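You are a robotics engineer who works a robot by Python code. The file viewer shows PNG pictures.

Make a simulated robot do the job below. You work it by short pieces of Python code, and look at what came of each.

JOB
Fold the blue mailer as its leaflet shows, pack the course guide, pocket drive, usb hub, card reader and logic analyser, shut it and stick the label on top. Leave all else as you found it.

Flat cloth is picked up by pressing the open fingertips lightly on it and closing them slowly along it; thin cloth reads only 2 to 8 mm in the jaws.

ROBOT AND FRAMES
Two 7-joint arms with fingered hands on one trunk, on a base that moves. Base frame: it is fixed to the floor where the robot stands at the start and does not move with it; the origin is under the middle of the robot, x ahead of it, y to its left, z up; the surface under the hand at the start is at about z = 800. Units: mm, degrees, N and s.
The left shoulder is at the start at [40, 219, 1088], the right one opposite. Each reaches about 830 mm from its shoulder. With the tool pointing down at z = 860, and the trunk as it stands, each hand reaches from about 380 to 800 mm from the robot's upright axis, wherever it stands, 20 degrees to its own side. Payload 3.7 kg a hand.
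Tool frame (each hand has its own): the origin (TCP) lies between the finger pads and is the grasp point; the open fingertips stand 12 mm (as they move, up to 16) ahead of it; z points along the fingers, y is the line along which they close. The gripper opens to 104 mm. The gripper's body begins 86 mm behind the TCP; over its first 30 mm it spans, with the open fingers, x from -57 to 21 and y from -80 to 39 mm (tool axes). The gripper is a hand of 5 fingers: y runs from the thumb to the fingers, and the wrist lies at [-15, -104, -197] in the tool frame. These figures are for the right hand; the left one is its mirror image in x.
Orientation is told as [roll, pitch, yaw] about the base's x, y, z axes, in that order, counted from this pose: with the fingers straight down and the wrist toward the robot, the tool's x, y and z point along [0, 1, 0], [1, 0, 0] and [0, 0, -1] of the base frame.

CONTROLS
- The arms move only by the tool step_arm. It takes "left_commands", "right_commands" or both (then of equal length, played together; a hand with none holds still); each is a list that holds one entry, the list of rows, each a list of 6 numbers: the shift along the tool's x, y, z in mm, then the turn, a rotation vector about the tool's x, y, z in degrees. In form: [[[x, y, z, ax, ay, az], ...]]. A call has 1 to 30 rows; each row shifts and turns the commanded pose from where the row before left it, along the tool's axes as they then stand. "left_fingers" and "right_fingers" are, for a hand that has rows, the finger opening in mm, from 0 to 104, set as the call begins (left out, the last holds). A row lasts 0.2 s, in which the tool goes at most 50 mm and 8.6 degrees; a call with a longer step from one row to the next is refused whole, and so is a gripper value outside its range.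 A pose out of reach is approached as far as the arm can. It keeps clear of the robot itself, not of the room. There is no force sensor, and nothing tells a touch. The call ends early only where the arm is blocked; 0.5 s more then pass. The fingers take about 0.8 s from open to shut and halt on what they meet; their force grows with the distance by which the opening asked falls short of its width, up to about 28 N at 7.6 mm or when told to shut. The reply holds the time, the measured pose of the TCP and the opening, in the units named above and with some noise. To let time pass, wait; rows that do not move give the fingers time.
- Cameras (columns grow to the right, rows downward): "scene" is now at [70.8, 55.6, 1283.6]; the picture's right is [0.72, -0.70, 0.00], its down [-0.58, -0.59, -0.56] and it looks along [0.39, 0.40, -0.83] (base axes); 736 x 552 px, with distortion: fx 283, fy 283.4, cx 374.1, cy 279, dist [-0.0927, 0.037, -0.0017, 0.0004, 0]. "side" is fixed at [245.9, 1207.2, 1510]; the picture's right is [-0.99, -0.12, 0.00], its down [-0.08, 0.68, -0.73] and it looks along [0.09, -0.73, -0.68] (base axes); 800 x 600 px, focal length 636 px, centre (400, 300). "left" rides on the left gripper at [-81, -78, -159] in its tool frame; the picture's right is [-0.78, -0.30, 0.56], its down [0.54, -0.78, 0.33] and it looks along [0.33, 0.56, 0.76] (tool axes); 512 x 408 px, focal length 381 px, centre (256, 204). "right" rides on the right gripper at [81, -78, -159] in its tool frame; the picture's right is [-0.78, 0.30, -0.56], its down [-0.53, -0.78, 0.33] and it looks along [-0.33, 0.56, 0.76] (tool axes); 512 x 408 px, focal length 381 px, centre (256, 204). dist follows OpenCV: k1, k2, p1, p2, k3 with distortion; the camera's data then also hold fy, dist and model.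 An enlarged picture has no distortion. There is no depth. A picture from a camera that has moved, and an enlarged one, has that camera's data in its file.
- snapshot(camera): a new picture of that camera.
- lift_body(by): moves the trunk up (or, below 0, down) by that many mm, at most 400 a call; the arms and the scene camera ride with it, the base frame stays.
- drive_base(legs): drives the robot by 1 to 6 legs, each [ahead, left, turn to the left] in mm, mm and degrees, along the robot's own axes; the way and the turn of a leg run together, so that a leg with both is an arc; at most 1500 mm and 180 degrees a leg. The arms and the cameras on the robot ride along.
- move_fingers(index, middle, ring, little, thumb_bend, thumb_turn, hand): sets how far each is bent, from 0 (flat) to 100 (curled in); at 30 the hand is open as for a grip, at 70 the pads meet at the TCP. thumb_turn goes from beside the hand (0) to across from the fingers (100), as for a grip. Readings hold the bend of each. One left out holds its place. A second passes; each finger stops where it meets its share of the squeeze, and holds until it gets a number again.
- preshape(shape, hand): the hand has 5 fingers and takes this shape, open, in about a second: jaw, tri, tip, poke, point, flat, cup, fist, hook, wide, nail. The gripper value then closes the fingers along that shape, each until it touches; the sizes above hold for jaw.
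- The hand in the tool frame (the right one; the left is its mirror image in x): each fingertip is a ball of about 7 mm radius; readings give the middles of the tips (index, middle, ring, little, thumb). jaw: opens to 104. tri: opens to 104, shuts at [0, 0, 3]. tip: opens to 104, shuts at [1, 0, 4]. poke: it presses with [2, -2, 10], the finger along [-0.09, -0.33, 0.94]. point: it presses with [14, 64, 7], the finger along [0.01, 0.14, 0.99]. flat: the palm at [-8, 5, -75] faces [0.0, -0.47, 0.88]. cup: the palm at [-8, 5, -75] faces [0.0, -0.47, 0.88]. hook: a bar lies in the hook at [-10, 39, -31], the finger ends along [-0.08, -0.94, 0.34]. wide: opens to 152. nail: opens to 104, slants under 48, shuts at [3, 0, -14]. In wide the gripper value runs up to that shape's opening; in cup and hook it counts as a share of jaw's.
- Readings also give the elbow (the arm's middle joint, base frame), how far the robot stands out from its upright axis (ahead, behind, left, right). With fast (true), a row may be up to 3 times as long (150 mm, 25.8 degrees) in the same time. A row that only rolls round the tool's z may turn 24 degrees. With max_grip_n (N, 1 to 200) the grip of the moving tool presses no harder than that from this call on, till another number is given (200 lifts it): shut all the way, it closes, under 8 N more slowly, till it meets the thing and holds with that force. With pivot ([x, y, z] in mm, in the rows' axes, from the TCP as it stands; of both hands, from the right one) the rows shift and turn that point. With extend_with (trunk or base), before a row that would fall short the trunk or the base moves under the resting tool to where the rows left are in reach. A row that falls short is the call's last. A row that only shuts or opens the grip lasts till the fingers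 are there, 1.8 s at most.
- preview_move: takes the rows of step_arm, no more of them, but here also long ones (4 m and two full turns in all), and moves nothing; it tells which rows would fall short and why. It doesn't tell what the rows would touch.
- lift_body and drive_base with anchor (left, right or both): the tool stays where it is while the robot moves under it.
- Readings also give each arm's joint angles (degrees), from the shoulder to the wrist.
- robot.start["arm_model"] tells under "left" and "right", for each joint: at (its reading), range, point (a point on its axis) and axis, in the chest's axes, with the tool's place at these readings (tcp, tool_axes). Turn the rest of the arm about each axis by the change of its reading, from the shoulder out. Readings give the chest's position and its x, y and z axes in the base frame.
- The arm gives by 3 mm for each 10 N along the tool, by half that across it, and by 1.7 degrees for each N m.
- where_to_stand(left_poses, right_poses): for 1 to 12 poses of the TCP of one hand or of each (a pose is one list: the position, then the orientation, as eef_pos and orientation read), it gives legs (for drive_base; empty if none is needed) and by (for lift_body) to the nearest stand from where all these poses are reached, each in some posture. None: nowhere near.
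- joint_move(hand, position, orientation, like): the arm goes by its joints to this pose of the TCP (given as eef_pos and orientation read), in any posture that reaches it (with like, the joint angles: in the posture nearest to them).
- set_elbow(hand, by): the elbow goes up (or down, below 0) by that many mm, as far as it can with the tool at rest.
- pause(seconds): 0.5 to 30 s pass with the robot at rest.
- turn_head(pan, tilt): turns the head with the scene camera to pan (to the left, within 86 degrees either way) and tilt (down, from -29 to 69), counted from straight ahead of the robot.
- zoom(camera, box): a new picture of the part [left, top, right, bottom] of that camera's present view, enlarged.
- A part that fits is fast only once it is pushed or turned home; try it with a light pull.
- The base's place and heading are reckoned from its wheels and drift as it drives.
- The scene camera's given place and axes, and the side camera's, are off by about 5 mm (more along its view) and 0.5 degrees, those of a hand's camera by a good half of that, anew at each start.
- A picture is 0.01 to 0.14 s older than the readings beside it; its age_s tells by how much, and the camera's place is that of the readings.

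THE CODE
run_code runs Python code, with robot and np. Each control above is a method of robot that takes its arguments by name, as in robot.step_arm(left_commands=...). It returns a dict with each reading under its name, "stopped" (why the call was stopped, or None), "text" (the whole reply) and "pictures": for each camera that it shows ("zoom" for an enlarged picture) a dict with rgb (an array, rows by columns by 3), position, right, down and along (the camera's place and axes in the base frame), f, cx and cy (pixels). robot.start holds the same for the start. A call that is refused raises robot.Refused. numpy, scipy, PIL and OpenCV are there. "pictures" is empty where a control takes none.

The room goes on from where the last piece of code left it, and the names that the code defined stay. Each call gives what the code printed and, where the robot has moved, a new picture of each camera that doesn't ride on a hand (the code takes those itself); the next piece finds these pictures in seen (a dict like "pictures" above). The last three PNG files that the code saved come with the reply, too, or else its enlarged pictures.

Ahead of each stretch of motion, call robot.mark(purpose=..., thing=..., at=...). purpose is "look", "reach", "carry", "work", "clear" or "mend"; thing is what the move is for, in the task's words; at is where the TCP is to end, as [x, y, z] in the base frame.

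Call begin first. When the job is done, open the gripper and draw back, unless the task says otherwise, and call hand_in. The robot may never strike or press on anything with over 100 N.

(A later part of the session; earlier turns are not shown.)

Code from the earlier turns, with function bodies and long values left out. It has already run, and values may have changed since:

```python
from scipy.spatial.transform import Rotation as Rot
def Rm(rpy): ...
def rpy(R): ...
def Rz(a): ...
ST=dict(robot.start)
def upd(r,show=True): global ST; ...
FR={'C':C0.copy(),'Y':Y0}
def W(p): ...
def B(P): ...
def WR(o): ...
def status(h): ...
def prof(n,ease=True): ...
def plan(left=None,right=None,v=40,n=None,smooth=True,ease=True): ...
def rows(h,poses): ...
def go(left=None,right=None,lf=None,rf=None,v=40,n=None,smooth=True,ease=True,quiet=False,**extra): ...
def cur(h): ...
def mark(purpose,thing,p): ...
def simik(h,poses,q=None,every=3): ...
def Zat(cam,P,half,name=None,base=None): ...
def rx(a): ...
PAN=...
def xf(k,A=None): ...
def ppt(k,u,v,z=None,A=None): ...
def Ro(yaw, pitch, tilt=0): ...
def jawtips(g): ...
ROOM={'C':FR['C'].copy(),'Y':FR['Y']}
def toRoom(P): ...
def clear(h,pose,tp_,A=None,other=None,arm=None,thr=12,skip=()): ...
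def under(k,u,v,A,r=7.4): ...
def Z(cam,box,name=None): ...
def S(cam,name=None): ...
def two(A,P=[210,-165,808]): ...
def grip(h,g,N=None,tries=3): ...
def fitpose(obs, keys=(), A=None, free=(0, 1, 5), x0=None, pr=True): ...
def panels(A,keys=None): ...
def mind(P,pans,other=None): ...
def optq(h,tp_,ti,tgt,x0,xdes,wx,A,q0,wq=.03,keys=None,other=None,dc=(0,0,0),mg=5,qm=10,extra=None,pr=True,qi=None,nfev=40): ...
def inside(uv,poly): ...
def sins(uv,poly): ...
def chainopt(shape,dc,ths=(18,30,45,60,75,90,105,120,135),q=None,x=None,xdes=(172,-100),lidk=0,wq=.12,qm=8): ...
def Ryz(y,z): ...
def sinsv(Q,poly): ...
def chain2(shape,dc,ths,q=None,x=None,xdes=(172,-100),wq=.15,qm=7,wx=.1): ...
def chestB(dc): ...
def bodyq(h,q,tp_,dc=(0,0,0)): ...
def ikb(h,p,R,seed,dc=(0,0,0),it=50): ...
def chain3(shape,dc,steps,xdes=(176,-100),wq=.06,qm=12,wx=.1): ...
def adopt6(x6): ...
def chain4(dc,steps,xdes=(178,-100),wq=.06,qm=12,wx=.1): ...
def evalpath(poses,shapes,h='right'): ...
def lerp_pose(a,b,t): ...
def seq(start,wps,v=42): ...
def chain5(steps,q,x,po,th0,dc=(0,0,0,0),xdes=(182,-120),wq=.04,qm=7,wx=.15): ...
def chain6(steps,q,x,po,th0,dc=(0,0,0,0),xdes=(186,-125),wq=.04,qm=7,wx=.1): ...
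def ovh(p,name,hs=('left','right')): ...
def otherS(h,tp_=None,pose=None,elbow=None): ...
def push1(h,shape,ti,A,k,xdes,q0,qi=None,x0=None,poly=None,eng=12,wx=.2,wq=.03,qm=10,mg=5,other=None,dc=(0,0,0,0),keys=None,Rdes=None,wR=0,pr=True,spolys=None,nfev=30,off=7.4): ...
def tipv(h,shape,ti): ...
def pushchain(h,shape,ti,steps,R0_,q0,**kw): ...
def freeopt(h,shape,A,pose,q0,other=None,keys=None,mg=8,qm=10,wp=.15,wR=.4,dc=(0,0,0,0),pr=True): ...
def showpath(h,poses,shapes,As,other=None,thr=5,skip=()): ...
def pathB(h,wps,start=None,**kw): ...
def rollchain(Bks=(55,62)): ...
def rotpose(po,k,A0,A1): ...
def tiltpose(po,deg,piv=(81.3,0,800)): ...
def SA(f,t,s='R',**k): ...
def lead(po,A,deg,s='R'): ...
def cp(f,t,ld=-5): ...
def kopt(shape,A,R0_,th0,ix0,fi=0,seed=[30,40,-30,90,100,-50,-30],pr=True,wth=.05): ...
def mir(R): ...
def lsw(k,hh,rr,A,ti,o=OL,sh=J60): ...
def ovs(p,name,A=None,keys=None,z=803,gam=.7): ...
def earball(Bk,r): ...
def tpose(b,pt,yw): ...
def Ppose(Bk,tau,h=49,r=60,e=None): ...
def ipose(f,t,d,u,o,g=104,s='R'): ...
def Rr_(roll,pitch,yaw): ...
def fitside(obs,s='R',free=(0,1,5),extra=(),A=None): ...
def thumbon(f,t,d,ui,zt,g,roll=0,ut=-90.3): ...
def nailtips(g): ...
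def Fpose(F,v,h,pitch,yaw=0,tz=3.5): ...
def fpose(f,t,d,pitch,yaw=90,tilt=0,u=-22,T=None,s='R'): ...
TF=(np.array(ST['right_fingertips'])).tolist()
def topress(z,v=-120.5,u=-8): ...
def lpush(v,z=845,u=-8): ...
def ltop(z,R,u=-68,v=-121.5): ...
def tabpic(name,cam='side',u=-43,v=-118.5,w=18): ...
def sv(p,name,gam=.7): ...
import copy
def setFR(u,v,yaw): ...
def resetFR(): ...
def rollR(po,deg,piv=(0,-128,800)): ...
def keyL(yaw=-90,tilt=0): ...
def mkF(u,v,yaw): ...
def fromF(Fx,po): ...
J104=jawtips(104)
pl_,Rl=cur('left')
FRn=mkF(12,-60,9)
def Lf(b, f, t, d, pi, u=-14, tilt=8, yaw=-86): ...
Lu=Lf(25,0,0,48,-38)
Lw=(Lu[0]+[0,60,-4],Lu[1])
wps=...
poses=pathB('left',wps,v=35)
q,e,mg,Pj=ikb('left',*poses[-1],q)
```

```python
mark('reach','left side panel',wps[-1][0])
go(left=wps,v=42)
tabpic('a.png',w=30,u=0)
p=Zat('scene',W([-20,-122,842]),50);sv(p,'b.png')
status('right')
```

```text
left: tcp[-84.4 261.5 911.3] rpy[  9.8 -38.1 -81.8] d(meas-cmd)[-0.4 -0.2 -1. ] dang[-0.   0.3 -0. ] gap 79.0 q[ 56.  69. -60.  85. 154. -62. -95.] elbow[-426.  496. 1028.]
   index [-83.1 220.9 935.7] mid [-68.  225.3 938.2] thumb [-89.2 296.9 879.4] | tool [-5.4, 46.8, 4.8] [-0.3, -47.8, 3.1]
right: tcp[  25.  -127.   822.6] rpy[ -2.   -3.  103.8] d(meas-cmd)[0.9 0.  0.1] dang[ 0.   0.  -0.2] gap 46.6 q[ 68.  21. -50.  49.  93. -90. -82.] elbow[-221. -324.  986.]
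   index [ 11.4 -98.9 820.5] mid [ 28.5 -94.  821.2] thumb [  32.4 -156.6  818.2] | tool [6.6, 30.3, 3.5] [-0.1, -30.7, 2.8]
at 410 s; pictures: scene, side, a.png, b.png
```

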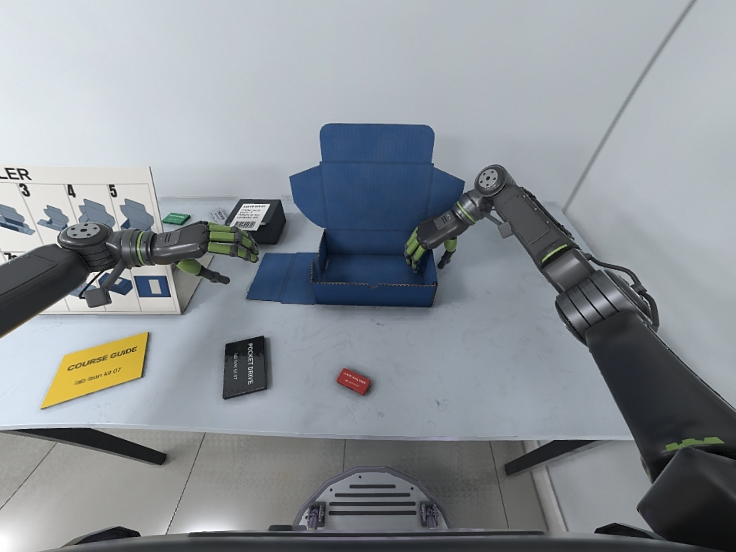

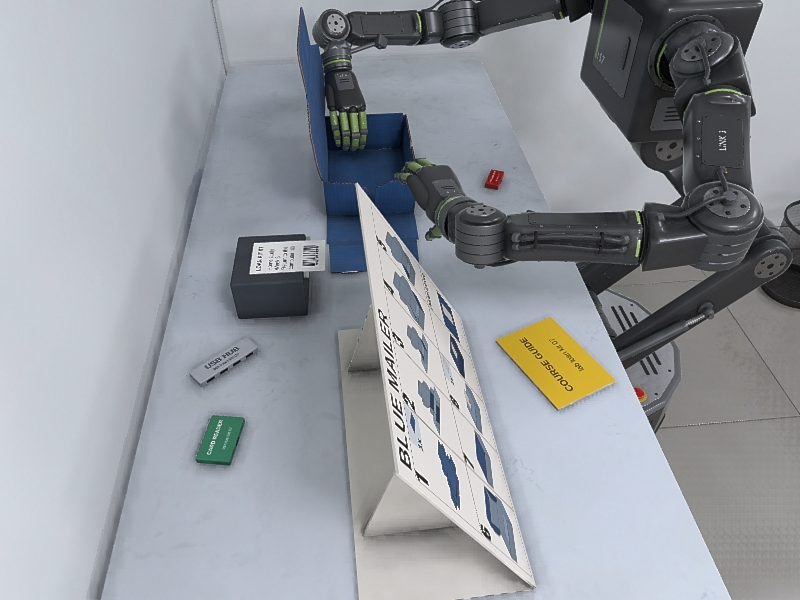

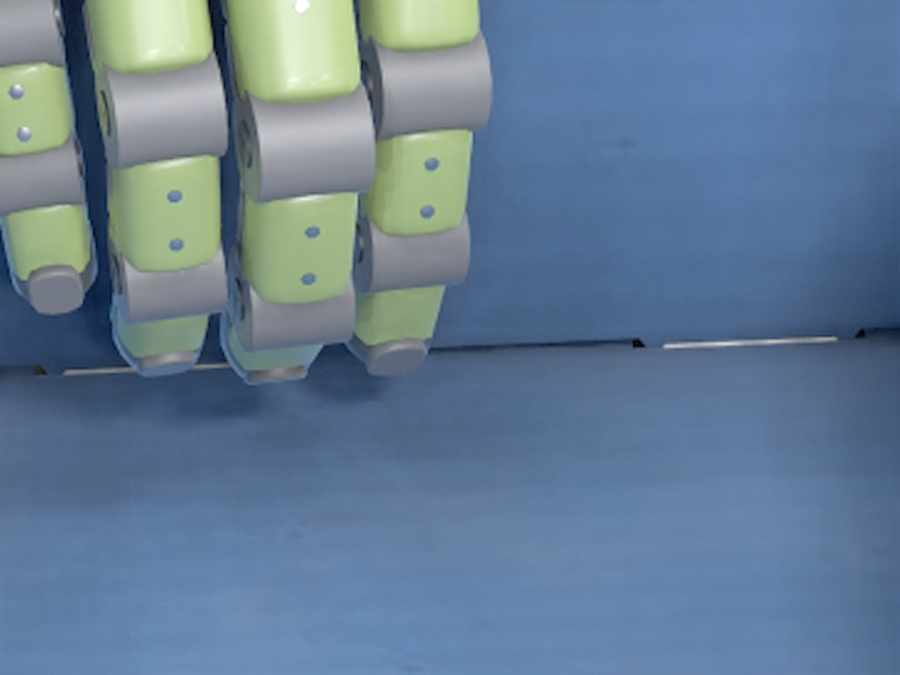

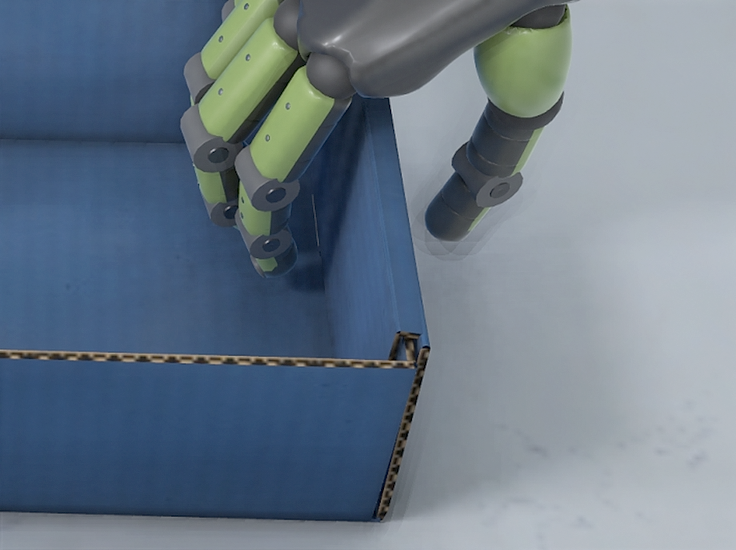

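```python
Rp=(np.array([-20,-121.5,860.]),Ro(90,2,0))
mark('reach','blue mailer (right wall)',Rp[0])
r=upd(robot.preshape(shape='jaw',hand='right'))
go(right=[Rp],rf=26,v=30,max_grip_n=200)
p=Zat('scene',W([-20,-122,852]),40);ovs(p,'b.png',keys=['oR','sR','iR','floor'])
```

```text
right: tcp[ -20.5 -122.6  859.7] rpy[-0.1  2.  89.5] d(meas-cmd)[-0.5 -1.1 -0.3] dang[-0.  -0.1 -0.5] gap 34.1 q[ 64.  30. -49.  77.  88. -86. -50.] elbow[-245. -370.  980.]
   index [ -26.2 -100.8  855. ] mid [ -9.1 -99.3 855.4] thumb [ -21.  -146.6  858. ] | tool [5.9, 21.9, 3.9] [0.3, -23.9, 2.5]
at 412 s; pictures: scene, side, b.png
```

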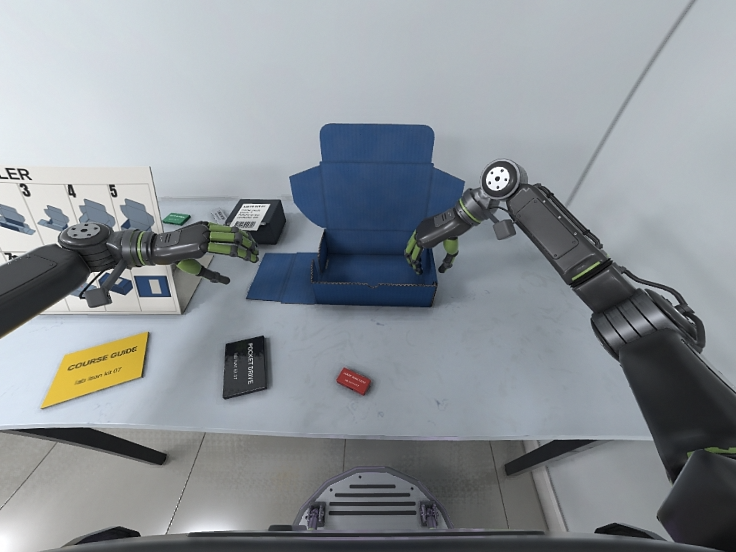

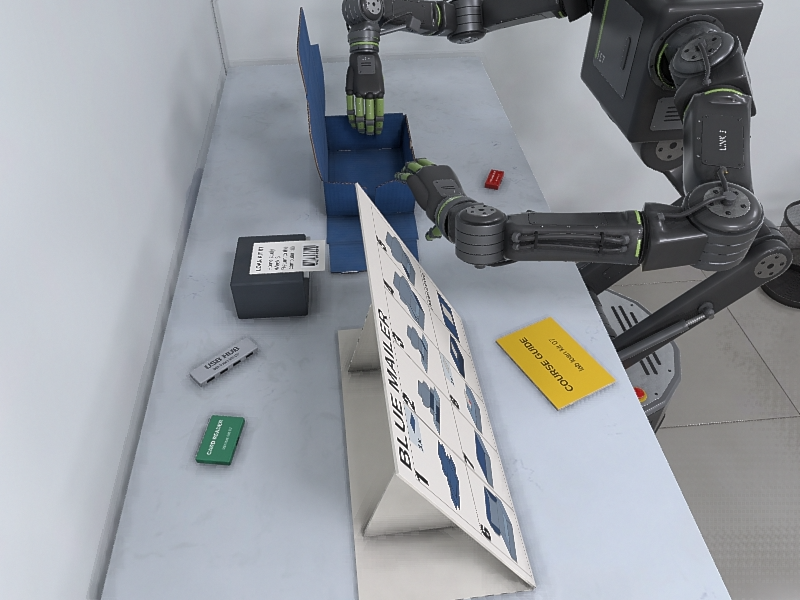

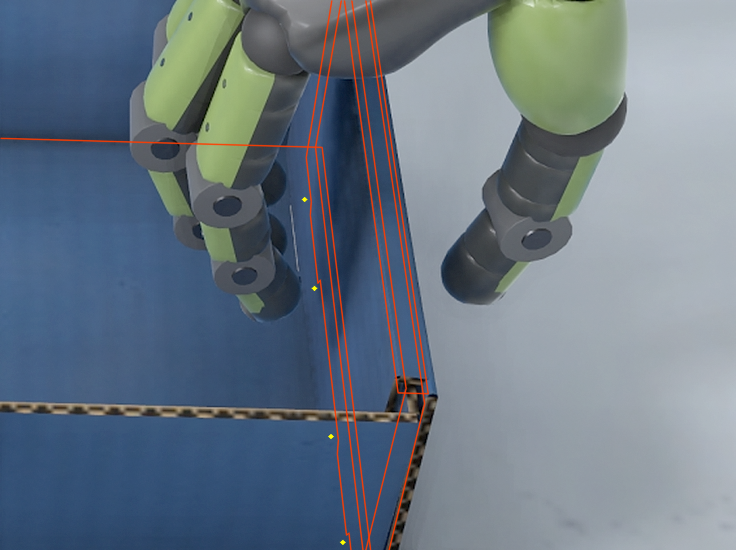

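```python
grip('right',0)
tg=fromF(FRn,Rp)
mark('carry','blue mailer',tg[0])
go(right=[tg],v=18)
FR.update(copy.deepcopy(FRn))
p1=Z('scene',[255,245,375,335]);ovs(p1,'a.png')
p2=Z('side',[320,100,520,250]);ovs(p2,'b.png')
```

```text
right gap 3.0 t 413.7 [[6.1, 8.6, 4.2], [-11.8, 7.7, 2.2], [-27.1, 6.3, 0.4], [-41.8, 4.3, -12.0], [1.4, -10.8, 2.4]]
right: tcp[ -16.2 -187.3  860.9] rpy[-0.2  1.7 99.9] d(meas-cmd)[-0.3 -0.5  0.9] dang[ 0.3 -0.1 -0.4] gap 2.8 q[ 65.  34. -47.  69.  94. -95. -68.] elbow[-252. -389.  986.]
   index [ -23.7 -179.7  857. ] mid [  -8.  -179.   856.3] thumb [ -15.7 -198.3  858.8] | tool [6.1, 8.9, 3.6] [1.4, -10.8, 2.4]
at 416 s; pictures: scene, side, a.png, b.png
```

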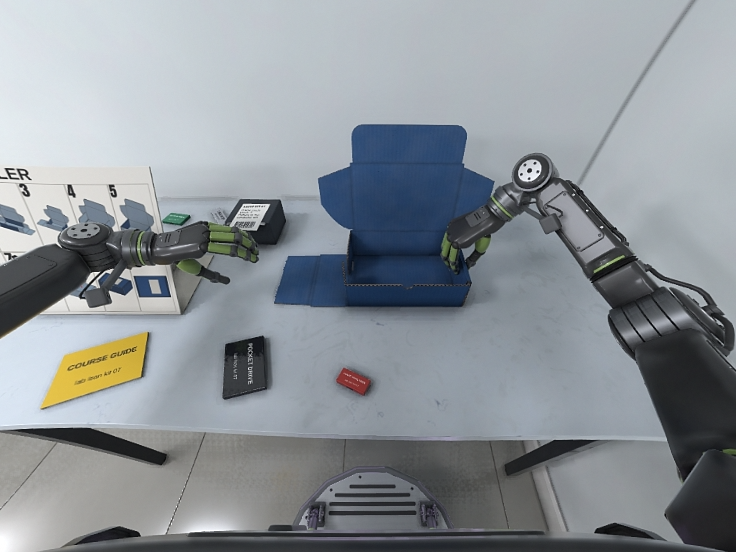

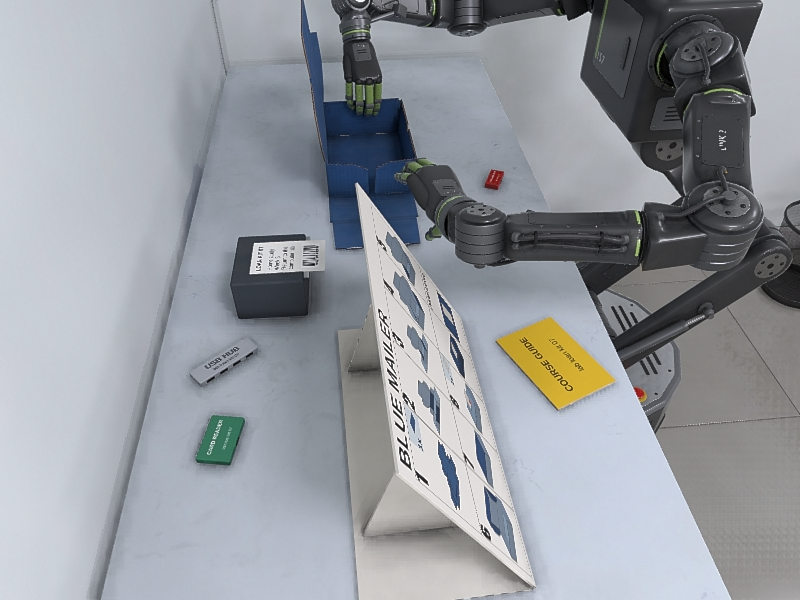

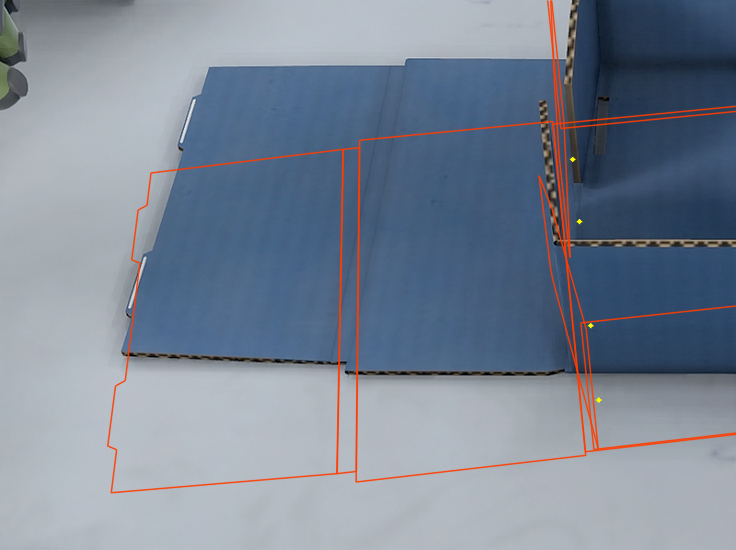

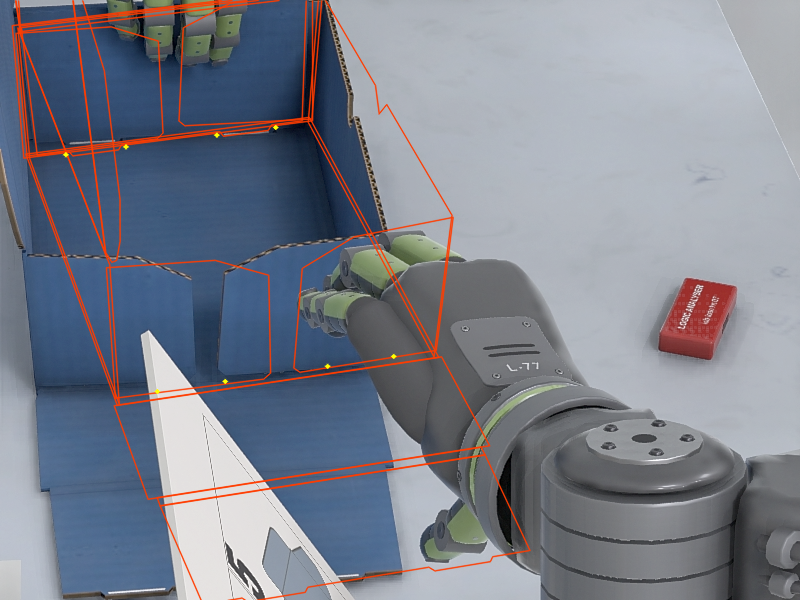

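```python
obs=[(p1,(122,352),'iL',(-75.7,287.3)),(p1,(209,67),'iL',(75.7,287.3)),(p1,(346,371),'oL',(-82.8,205)),(p1,(407,58),'oL',(82.8,205)),
(p2,(402,569),'iL',(-75.7,287.3)),(p2,(63,594),'iL',(75.7,287.3)),(p2,(392,464),'oL',(-82.8,205)),(p2,(41,488),'oL',(82.8,205))]
x6,A,_=fitpose(obs,free=(0,1,5))
fitpose(obs,free=(0,1,2,3,5))
adopt6(x6);print(toRoom([[0,0,800]]),FR['Y']-ROOM['Y'])
status('right');status('left')
p=Zat('right',W([-20,-122,852]),150);sv(p,'a.png')
p=Zat('scene',W([-20,-122,852]),40);ovs(p,'b.png',keys=['oR','sR','iR','floor'])
```

```text
pose [18.3 -6.3  0.   0.   0.  -8.2] {} res [ 0.7  0.5  1.1  0.7  0.5 -0.4  0.4 -0.   0.3  1.9 -0.   1.7  0.5  0.3 -0.4  0.5]
pose [18.4 -6.1 -3.6  1.1  0.  -8.1] {} res [ 0.1 -0.4  0.3 -0.5  0.4 -0.4  0.1 -0.1  0.6  0.4  0.2  0.3  0.8  0.  -0.2  0.3]
FR {'C': array([458.3,  46.1,   0. ]), 'Y': np.float64(13.678604033804978)}
[[ 31.  -63.4 800. ]] 0.7852686385547347
right: tcp[ -21.7 -119.9  860.9] rpy[-0.2  1.7 97.8] d(meas-cmd)[-0.3 -0.5  0.9] dang[ 0.3 -0.2 -0.4] gap 2.8 q[ 65.  34. -47.  69.  94. -95. -68.] elbow[-264. -313.  986.]
   index [ -28.9 -112.   857. ] mid [ -13.2 -111.9  856.3] thumb [ -21.6 -130.9  858.8] | tool [6.1, 8.9, 3.6] [1.4, -10.8, 2.4]
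left: tcp[-73.7 330.9 911.2] rpy[  9.8 -38.1 -83.9] d(meas-cmd)[-0.4 -0.4 -1.1] dang[-0.   0.3 -0. ] gap 79.0 q[ 56.  69. -60.  85. 154. -62. -95.] elbow[-403.  578. 1028.]
   index [-73.9 290.3 935.6] mid [-58.6 294.1 938.1] thumb [-77.3 366.4 879.3] | tool [-5.4, 46.8, 4.8] [-0.3, -47.8, 3.1]
at 416 s; pictures: a.png, b.png
```

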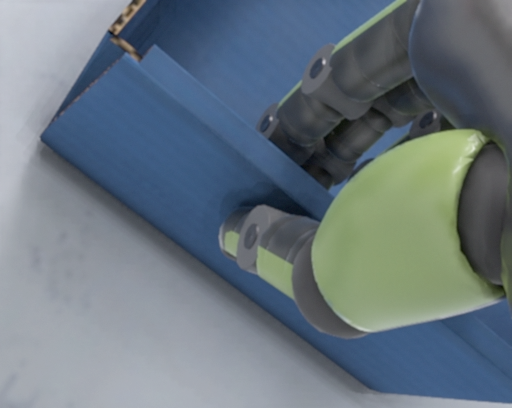

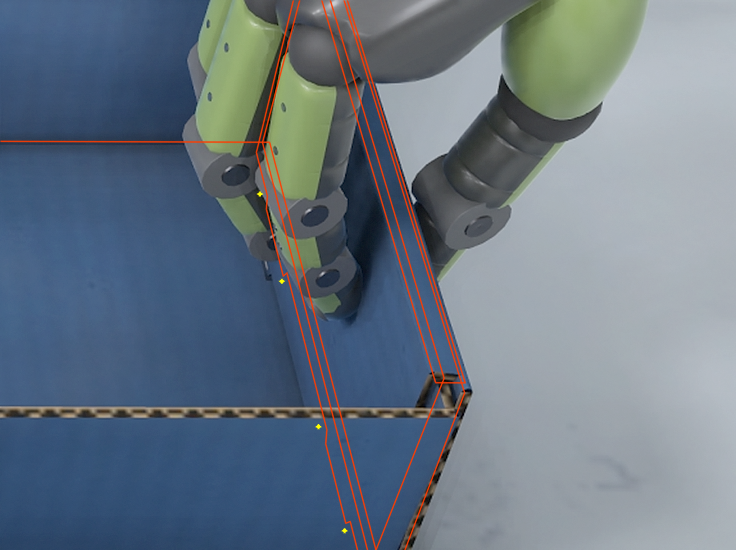

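```python
KL=[(25,0,0,48,-38,-45),(15,22,0,48,-37,-45),(6,42,0,48,-35,-44),(0,58,0,48,-33,-42),(0,75,3,48,-29,-38),(0,87,12,50,-25,-33),(0,89,45,56,-22,-25),(0,89,90,60,-22,-15)]
q=np.array(ST['left_joint angles'])
for b,f,t,d,pi,u in KL:
    po=Lf(b,f,t,d,pi,u,8,-84);q,e,mg,Pj=ikb('left',po[0],po[1],q)
    print(np.round(po[0]),'err %.0f mg %.0f'%(e,mg),np.round(q),clear('left',po,J104,A=SA(f,t,'L'),arm=(Pj[3],Pj[5]),thr=30,skip=list(PAN) if b else ['iL','sL','oL','floor']))
Rg=cur('right')
def Rt(b,pre=2.0):
    return rollR((Rg[0]+[0,0,-pre],Rg[1]),b,piv=(0,-126,800))
ps_=pathB('right',[Rt(b) for b in (0,5,10,15,20,25)],v=12)
simik('right',[(W(p),WR(R)) for p,R in ps_])
print(robot.preview_move(right_commands=[rows('right',plan(right=[Rt(b) for b in (0,5,10,15,20,25)],v=12)['right'])])['text'][:200])
```

```text
[-40. 271. 916.] err 0 mg 34 [ 42.  42. -21.  77. 120. -81. -77.] {'leaflet:wrist': 3}
[-40. 274. 900.] err 0 mg 31 [ 40.  38. -16.  76. 114. -84. -77.] {'leaflet:wrist': -2}
[-39. 267. 883.] err 0 mg 32 [ 39.  38. -17.  77. 112. -83. -77.] {'leaflet:wrist': -4}
[-38. 252. 873.] err 0 mg 34 [ 39.  37. -19.  78. 109. -81. -76.] {'leaflet:wrist': 5}
[-34. 221. 904.] err 0 mg 38 [ 44.  37. -25.  84. 106. -77. -67.] {}
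[-30. 187. 916.] err 0 mg 41 [ 50.  36. -31.  87. 102. -74. -59.] {}
[-22. 150. 915.] err 0 mg 44 [ 54.  33. -38.  86.  98. -71. -55.] {}
[-12. 121. 877.] err 0 mg 48 [ 53.  28. -41.  82.  95. -67. -58.] {}
0 tcp [ -21. -120.  858.] err 0 m 25 [ 69.  36. -56.  69.  99. -90. -69.] elb [-260. -323. 1004.] wr [   7. -215. 1058.]
3 tcp [ -21. -126.  858.] err 0 m 29 [ 70.  39. -60.  67. 108. -86. -74.] elb [-268. -337. 1012.] wr [   7. -242. 1048.]
6 tcp [ -21. -132.  858.] err 0 m 28 [ 67.  40. -56.  65. 112. -87. -79.] elb [-275. -341. 1001.] wr [   7. -268. 1034.]
9 tcp [ -21. -138.  857.] err 0 m 26 [ 63.  40. -50.  62. 114. -89. -83.] elb [-281. -340.  986.] wr [   7. -292. 1017.]
12 tcp [ -21. -144.  856.] err 0 m 23 [ 59.  39. -44.  58. 115. -92. -86.] elb [-284. -337.  973.] wr [   7. -313.  999.]
13 tcp [ -21. -145.  855.] err 0 m 23 [ 59.  38. -43.  58. 115. -92. -87.] elb [-284. -336.  971.] wr [   7. -315.  997.]
every row is in reach
right fingertips at the last pose, as now bent (base frame): [[463.0, -93.0, 855.0], [479.0, -89.0, 856.0], [496.0, -87.0, 859.0], [511.0, -87.0, 872.0], [474.0, -109.0, 849.0]]
at 416 s; pictures: scene, side
```

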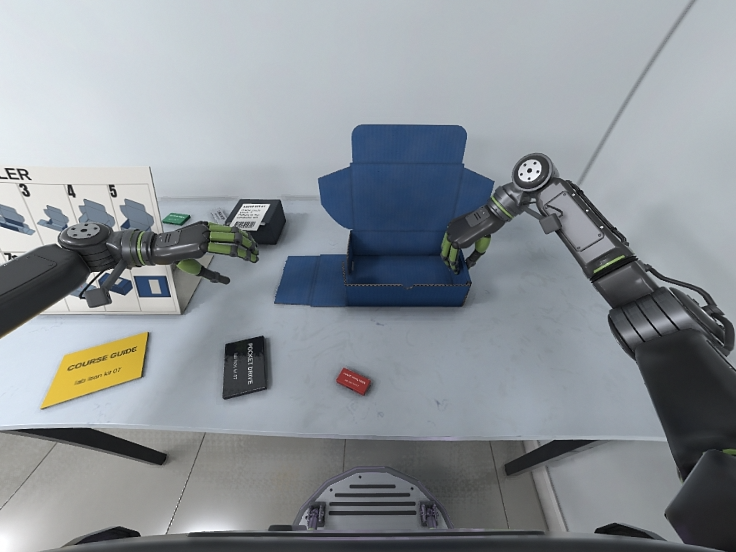

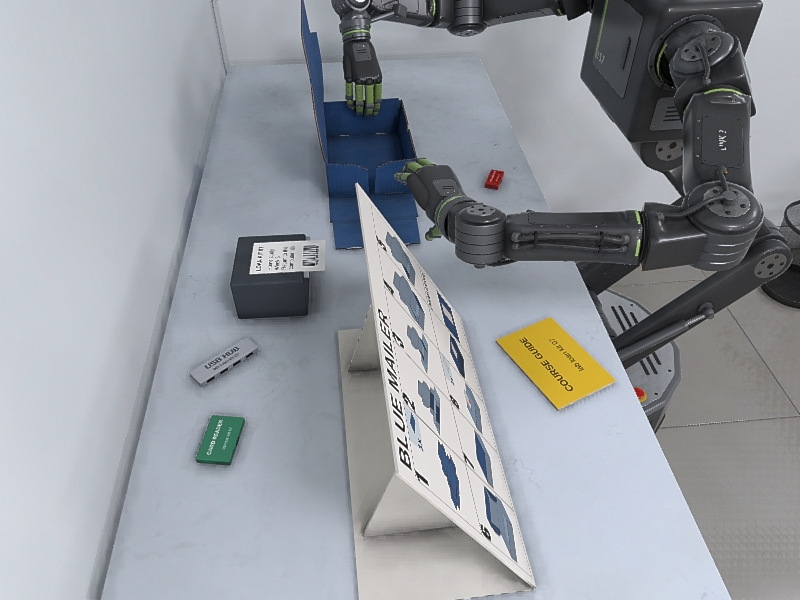

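```python
KL=[(25,0,0,48,-38,-42,-74),(22,18,0,48,-36,-42,-74),(15,38,0,48,-33,-42,-74),(7,56,0,48,-30,-40,-76),(0,72,2,48,-27,-37,-79),(0,87,12,50,-25,-32,-84),(0,89,45,56,-22,-24,-87),(0,89,90,60,-22,-14,-89)]
q=np.array(ST['left_joint angles'])
for b,f,t,d,pi,u,y in KL:
    po=Lf(b,f,t,d,pi,u,8,y);q,e,mg,Pj=ikb('left',po[0],po[1],q)
    print(np.round(po[0]),'err %.0f mg %.0f'%(e,mg),np.round(q),clear('left',po,J104,A=SA(f,t,'L'),arm=(Pj[3],Pj[5]),thr=45,skip=list(PAN) if b else ['iL','sL','oL','floor','eFL','eBL','F']))
```

```text
[-45. 265. 915.] err 0 mg 47 [ 33.  45. -17.  89. 117. -67. -70.] {'leaflet:wrist': 37}
[-46. 265. 943.] err 0 mg 41 [ 35.  41. -10.  91. 109. -74. -62.] {}
[-47. 256. 939.] err 0 mg 41 [ 36.  41. -12.  93. 106. -74. -59.] {}
[-43. 246. 920.] err 0 mg 41 [ 38.  40. -17.  92. 104. -74. -60.] {}
[-38. 229. 903.] err 0 mg 41 [ 41.  39. -23.  90. 103. -74. -61.] {}
[-29. 187. 916.] err 0 mg 41 [ 50.  36. -31.  86. 102. -74. -59.] {}
[-18. 150. 915.] err 0 mg 41 [ 56.  32. -39.  82. 100. -74. -58.] {}
[ -7. 120. 877.] err 0 mg 43 [ 56.  26. -42.  76.  99. -72. -64.] {}
at 416 s; pictures: none, as the robot has not moved
```

```python
mark('work','blue mailer (tip to lift the left panel)',Rt(25)[0])
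go(right=[Rt(b) for b in (0.5,5,10,15,20,25)],v=16)
p1=Z('scene',[225,215,365,320]);sv(p1,'a.png')
p2=Z('side',[320,70,520,220]);sv(p2,'b.png')
p3=S('left');sv(p3,'c.png')
```

```text
right: tcp[ -19.9 -147.4  858.8] rpy[ -3.7 -22.8  98.6] d(meas-cmd)[ 1.6 -2.9  3.5] dang[ 0.1  0.1 -0.3] gap 2.0 q[ 57.  36. -35.  57. 109. -96. -86.] elbow[-287. -326.  966.]
   index [ -27.8 -137.1  857.8] mid [ -10.4 -137.2  859.3] thumb [ -20.5 -154.5  853.3] | tool [6.6, 10.1, 4.9] [1.9, -8.5, 2.3]
at 418 s; pictures: scene, side, a.png, b.png, c.png
```

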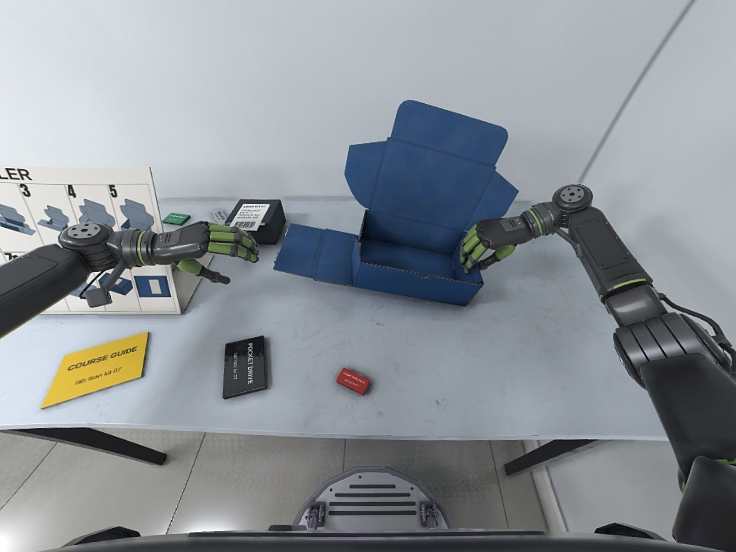

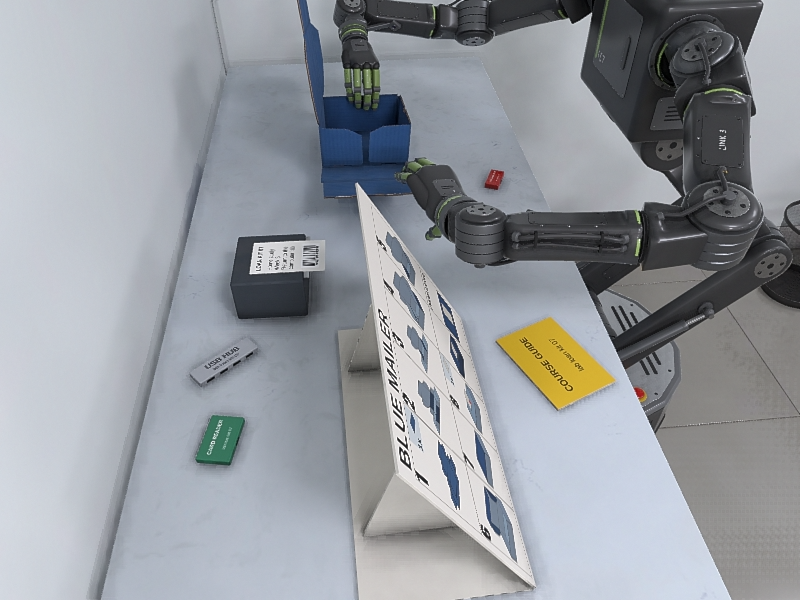

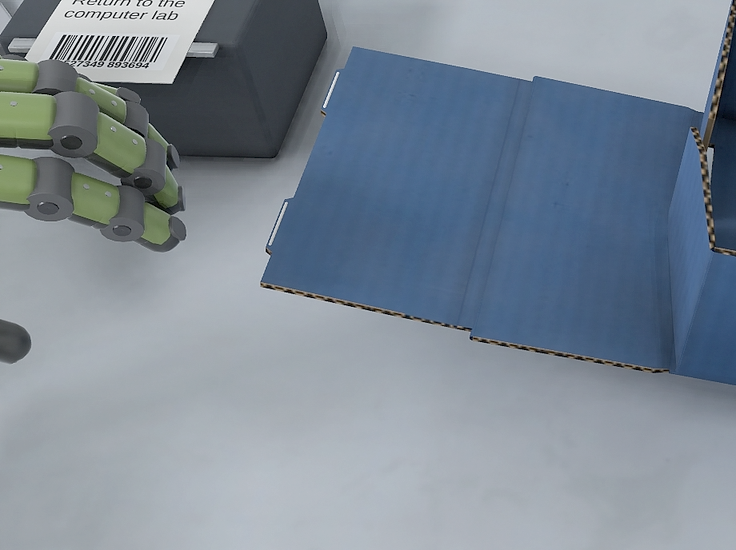

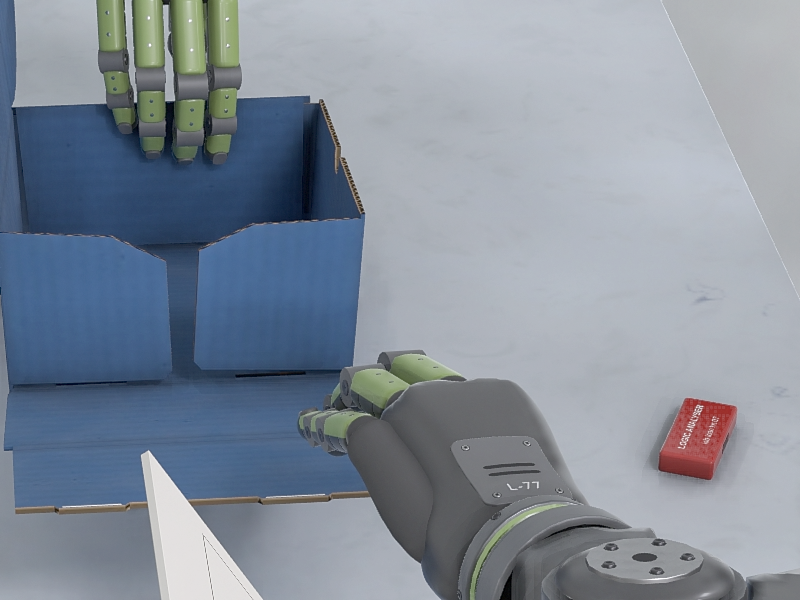

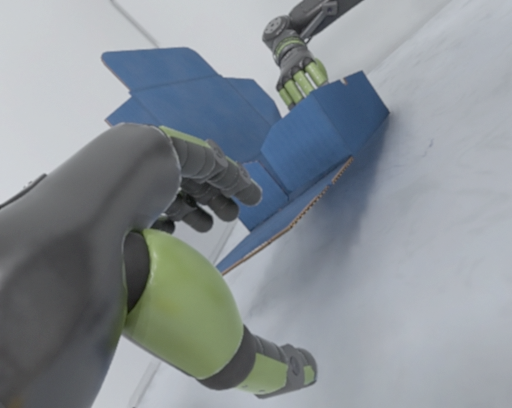

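```python
obs=[(p1,(261,283),'iL',(-75.7,287.3)),(p1,(353,47),'iL',(75.7,287.3)),(p1,(471,336),'oL',(-82.8,205)),(p1,(535,76),'oL',(82.8,205)),(p1,(713,249),'eFL',(-158,123.5,801.5)),(p1,(695,129),'eFL',(-142,200.5,801.5)),
(p2,(15,509),'iL',(75.7,287.3)),(p2,(4,446),'oL',(82.8,205)),(p2,(361,214),'eFL',(-158,123.5,801.5)),(p2,(199,251),'eFL',(-142,200.5,801.5)),(p2,(166,261),'eBL',(142,200.5,801.5))]
p4=Z('scene',[420,250,500,310]);sv(p4,'a.png')
x6,A=fitside(obs,'L',free=(0,1,2,3,5))
Rr=Rot.from_euler('xyz',x6[3:],degrees=True).as_matrix()
def tpt(k,u,v,z=None): return Rr@(ppt(k,u,v,z,A)-[0,0,800])+[0,0,800]+x6[:3]
print('tip',tpt('iL',-75.7,287.3),tpt('iL',75.7,287.3),'hinge',tpt('oL',0,126.5),'right edge',tpt('floor',0,-128,800))
```

```text
pose [  3.5 -12.9  28.6  13.2   0.   -1.8] phi -0.3 psi 0.8 {} res [-0.2  0.1  0.1 -0.2  0.2  0.2  0.2 -0.3 -0.1  0.6  0.  -0.7  0.5  0.1  0.1  0.2  0.1  1.2 -0.5 -0.4  0.  -0.7]
tip [-63.5 268.2 897.6] [ 87.9 263.5 897.6] hinge [  7.3 109.5 860.5] right edge [  -0.3 -137.5  799.3]
at 418 s; pictures: a.png
```

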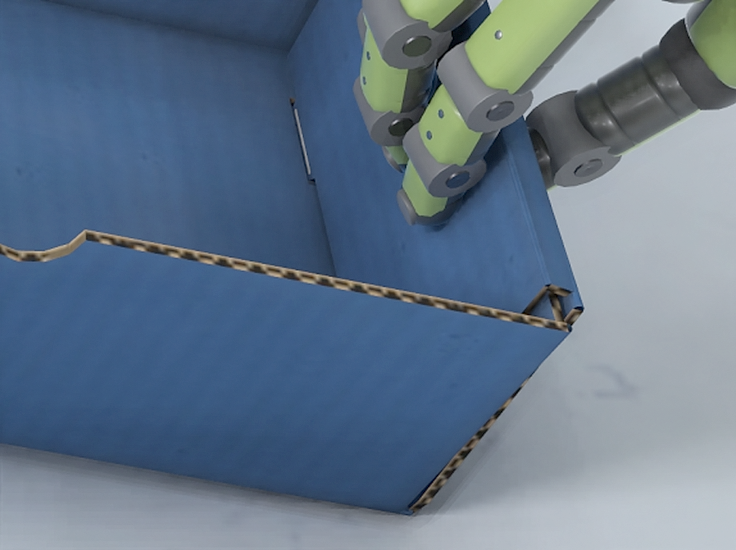

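```python
e=tpt('floor',0,-128,800);cy=x6[5]
Cn=W(np.r_[e[:2],0]+Rz(cy)@[0,128,0]);FR['C']=Cn;FR['Y']=FR['Y']+cy
pr_,Rr_0=cur('right');print(pr_)
mark('work','blue mailer (tip to lift the left panel)',pr_+[0,-12,-4])
go(right=[(pr_+[0,-1.5,-1.8],Rr_0),(pr_+[0,-12,-4.2],Rr_0)],v=5)
p1=Z('scene',[225,195,365,300]);sv(p1,'a.png')
p2=Z('side',[290,70,450,190]);sv(p2,'b.png')
```

```text
[ -20.9 -135.7  855.3]
right: tcp[ -19.7 -148.4  856.5] rpy[ -4.  -23.3 100.4] d(meas-cmd)[ 1.1 -0.6  5.4] dang[ 0.6 -0.1 -0.4] gap 2.8 q[ 57.  36. -35.  55. 110. -97. -88.] elbow[-281. -324.  962.]
   index [ -28.  -139.5  855.9] mid [  -9.9 -139.8  856.5] thumb [ -18.3 -157.   850.6] | tool [6.8, 9.1, 4.1] [0.3, -10.4, 1.9]
at 419 s; pictures: scene, side, a.png, b.png
```

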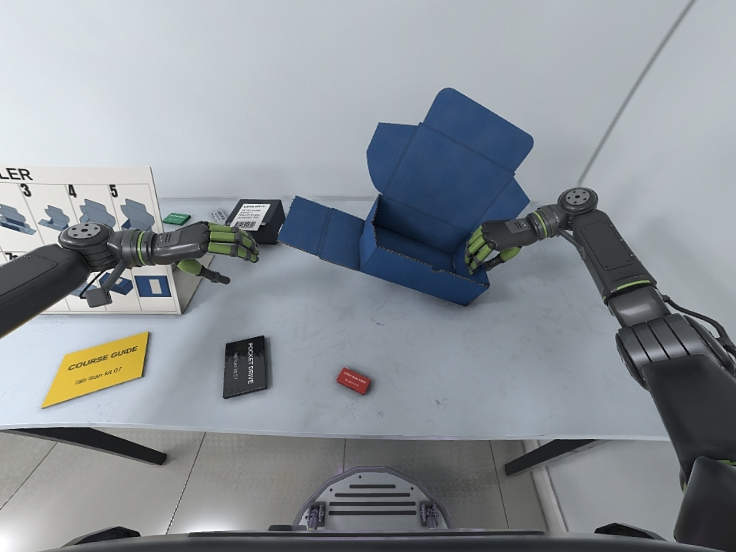

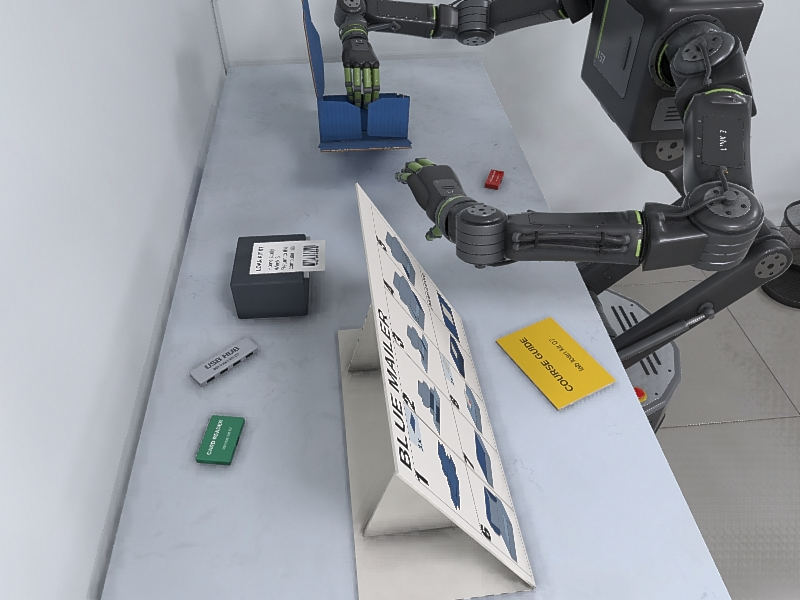

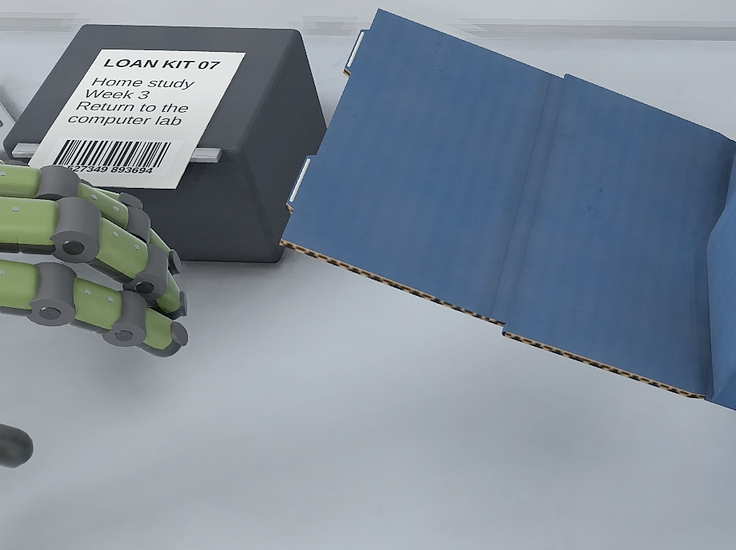

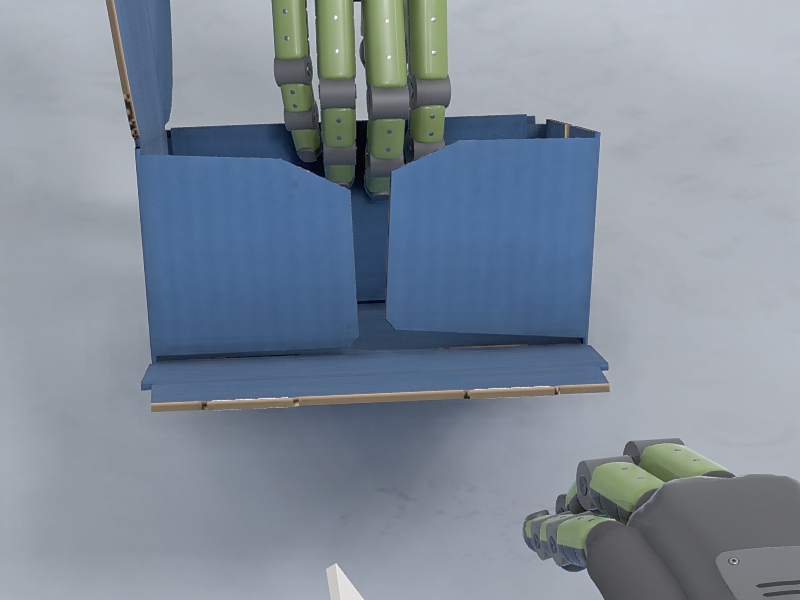

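```python
obs=[(p1,(280,240),'iL',(-75.7,287.3)),(p1,(379,9),'iL',(75.7,287.3)),(p1,(504,331),'oL',(-82.8,205)),(p1,(566,74),'oL',(82.8,205)),
(p2,(151,403),'iL',(75.7,287.3)),(p2,(609,383),'iL',(-75.7,287.3)),(p2,(141,383),'oL',(82.8,205)),(p2,(608,362),'oL',(-82.8,205)),(p2,(392,172),'eFL',(-142,200.5,801.5)),(p2,(350,190),'eBL',(142,200.5,801.5)),(p2,(596,138),'eFL',(-158,123.5,801.5))]
x6,A=fitside(obs,'L',free=(0,1,2,3,5),extra=('F',))
Rr=Rot.from_euler('xyz',x6[3:],degrees=True).as_matrix()
print('tip',tpt('iL',-75.7,287.3),tpt('iL',75.7,287.3),'hinge',tpt('oL',0,126.5),'right edge',tpt('floor',0,-128,800))
status('left')
```

```text
pose [ -0.1 -10.1  48.7  24.8   0.   -0.1] phi -0.4 psi 0.3 {'F': np.float64(84.8)} res [ 0.1 -0.  -0.2 -0.4  0.   0.2  0.5 -0.4  0.   0.1  0.5  0.2 -0.1 -0.1  0.2  0.4 -0.4 -0.1 -0.   0.3  0.2 -0.2]
tip [-75.4 249.8 971.3] [ 76.  249.6 971.3] hinge [  0.1 103.4 904.5] right edge [  -0.2 -126.3  795. ]
left: tcp[-88.6 337.7 912. ] rpy[  9.9 -38.1 -82.1] d(meas-cmd)[-1.1 -0.6 -0.3] dang[-0.   0.2  0. ] gap 79.0 q[ 56.  69. -60.  85. 154. -62. -95.] elbow[-427.  572. 1028.]
   index [-87.5 297.1 936.4] mid [-72.4 301.5 938.9] thumb [-93.3 373.1 880.1] | tool [-5.4, 46.8, 4.8] [-0.3, -47.8, 3.1]
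at 419 s; pictures: none, as the robot has not moved
```

```python
from scipy.interpolate import PchipInterpolator
pr_,Rr_0=cur('right');Rtil=(pr_.copy(),Rr_0.copy())
def Rb(b,pre=0.):  # right hand pose for box tilt b
    p,R=rollR(Rtil,b-24.8);return (p+[0,0,-pre],R)
Lu=Lf(25,0,0,48,-38,-42,8,-74)
wA=[(Lu[0]+[-12,42,-20],Ro(-77,-38,8)),(Lu[0]+[0,7,-17],Lu[1])]
pA=pathB('left',wA,v=22)
K=np.array([(24.8,0,0,48,-38,-42,-74,0),(24,10,0,48,-37,-42,-74,1.5),(21,22,0,48,-36,-42,-74,2.5),(14,38,0,48,-33,-42,-74,2.5),(7,49,0,48,-31,-41,-74,2.5),(0,57,0,48,-30,-40,-75,2.5)],float)
s=np.linspace(0,1,len(K));Ki=PchipInterpolator(s,K)
n=12;ff=prof(n,True)
PL=[Lf(k[0],k[1],k[2],k[3],k[4],k[5],8,k[6]) for k in Ki(ff)];PR=[Rb(k[0],k[7]) for k in Ki(ff)]
PL[0]=(PL[0][0]+[0,5,-10],PL[0][1]);PL[1]=(PL[1][0]+[0,2,-4],PL[1][1])
q=np.array(ST['left_joint angles'])
for po in pA[::2]+PL[::2]+PL[-1:]:
    q,e,mg,Pj=ikb('left',po[0],po[1],q);print(np.round(po[0]),np.round(po[0]+po[1]@tipv('left',J104,0)),'err %.0f mg %.0f'%(e,mg),clear('left',po,J104,arm=(Pj[3],Pj[5]),thr=45,skip=list(PAN)))
print([np.round(p,1) for p,R in PR[::3]],PR[-1][0],rpy(PR[-1][1]))
```

```text
[-80. 333. 907.] [-78. 283. 939.] err 0 mg 36 {'leaflet:flange': 39, 'leaflet:wrist': 39}
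[-54. 301. 895.] [-53. 251. 929.] err 0 mg 33 {'leaflet:wrist': 9, 'leaflet:flange': 25, 'table:elbow': 41}
[-45. 272. 898.] [-42. 222. 932.] err 0 mg 37 {'leaflet:wrist': 14, 'table:elbow': 29}
[-45. 269. 908.] [-42. 220. 941.] err 0 mg 37 {'leaflet:wrist': 20, 'table:elbow': 31}
[-46. 258. 932.] [-42. 208. 965.] err 0 mg 39 {'leaflet:wrist': 38, 'table:elbow': 39}
[-46. 262. 945.] [-42. 212. 977.] err 0 mg 38 {'leaflet:wrist': 44}
[-47. 259. 932.] [-42. 207. 962.] err 0 mg 40 {}
[-46. 259. 910.] [-41. 206. 937.] err 0 mg 41 {'leaflet:wrist': 42}
[-45. 260. 886.] [-40. 206. 913.] err 0 mg 41 {'leaflet:wrist': 31, 'table:elbow': 43, 'table:thumbtip': 45}
[-44. 260. 882.] [-40. 206. 908.] err 0 mg 41 {'leaflet:wrist': 28, 'table:thumbtip': 40, 'table:elbow': 42}
[array([ -20.9, -147.7,  850.8]), array([ -20.9, -145.8,  849.6]), array([ -20.9, -137.6,  851.5]), array([ -20.9, -127.8,  852.3])] [ -20.9 -124.5  852.2] [ 0.7  1.7 99.9]
at 419 s; pictures: none, as the robot has not moved
```

```python
Lu=Lf(25,0,0,48,-38,-47,8,-68)
wA=[(Lu[0]+[-16,42,-17],Ro(-72,-38,8)),(Lu[0]+[0,7,-15],Lu[1])]
pA=pathB('left',wA,v=22)
q=np.array(ST['left_joint angles'])
for po in pA:
    q,e,mg,Pj=ikb('left',po[0],po[1],q);print(np.round(po[0]),np.round(po[0]+po[1]@tipv('left',J104,0)),'err %.0f mg %.0f'%(e,mg),clear('left',po,J104,arm=(Pj[3],Pj[5]),thr=45,skip=list(PAN)))
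mark('reach','left side panel',wA[-1][0])
go(left=wA,lf=104,v=22)
p1=Z('scene',[225,195,365,300]);sv(p1,'a.png')
p3=S('left');sv(p3,'c.png')
```

```text
[-84. 330. 907.] [-81. 280. 940.] err 0 mg 38 {}
[-76. 313. 899.] [-72. 263. 933.] err 0 mg 36 {'leaflet:wrist': 40, 'leaflet:flange': 43, 'table:elbow': 44}
[-67. 294. 898.] [-62. 245. 932.] err 0 mg 38 {'table:elbow': 33, 'leaflet:wrist': 37, 'table:forearm': 40}
[-59. 275. 899.] [-51. 227. 933.] err 0 mg 42 {'table:elbow': 26, 'table:forearm': 34, 'leaflet:wrist': 39}
[-55. 267. 900.] [-47. 219. 934.] err 0 mg 43 {'table:elbow': 23, 'table:forearm': 33, 'leaflet:wrist': 42}
left: tcp[-56.  266.6 899.5] rpy[  9.4 -40.7 -74.1] d(meas-cmd)[-0.7 -0.8 -0.1] dang[-0.2  0.3 -0.1] gap 98.0 q[ 47.  60. -50.  92. 142. -46. -84.] elbow[-409.  557.  984.]
   index [-48.2 223.  930.9] mid [-32.5 225.6 935.8] thumb [-67.3 308.8 860.3] | tool [-5.2, 53.9, 4.1] [0.4, -58.7, 1.3]
at 421 s; pictures: scene, side, a.png, c.png
```

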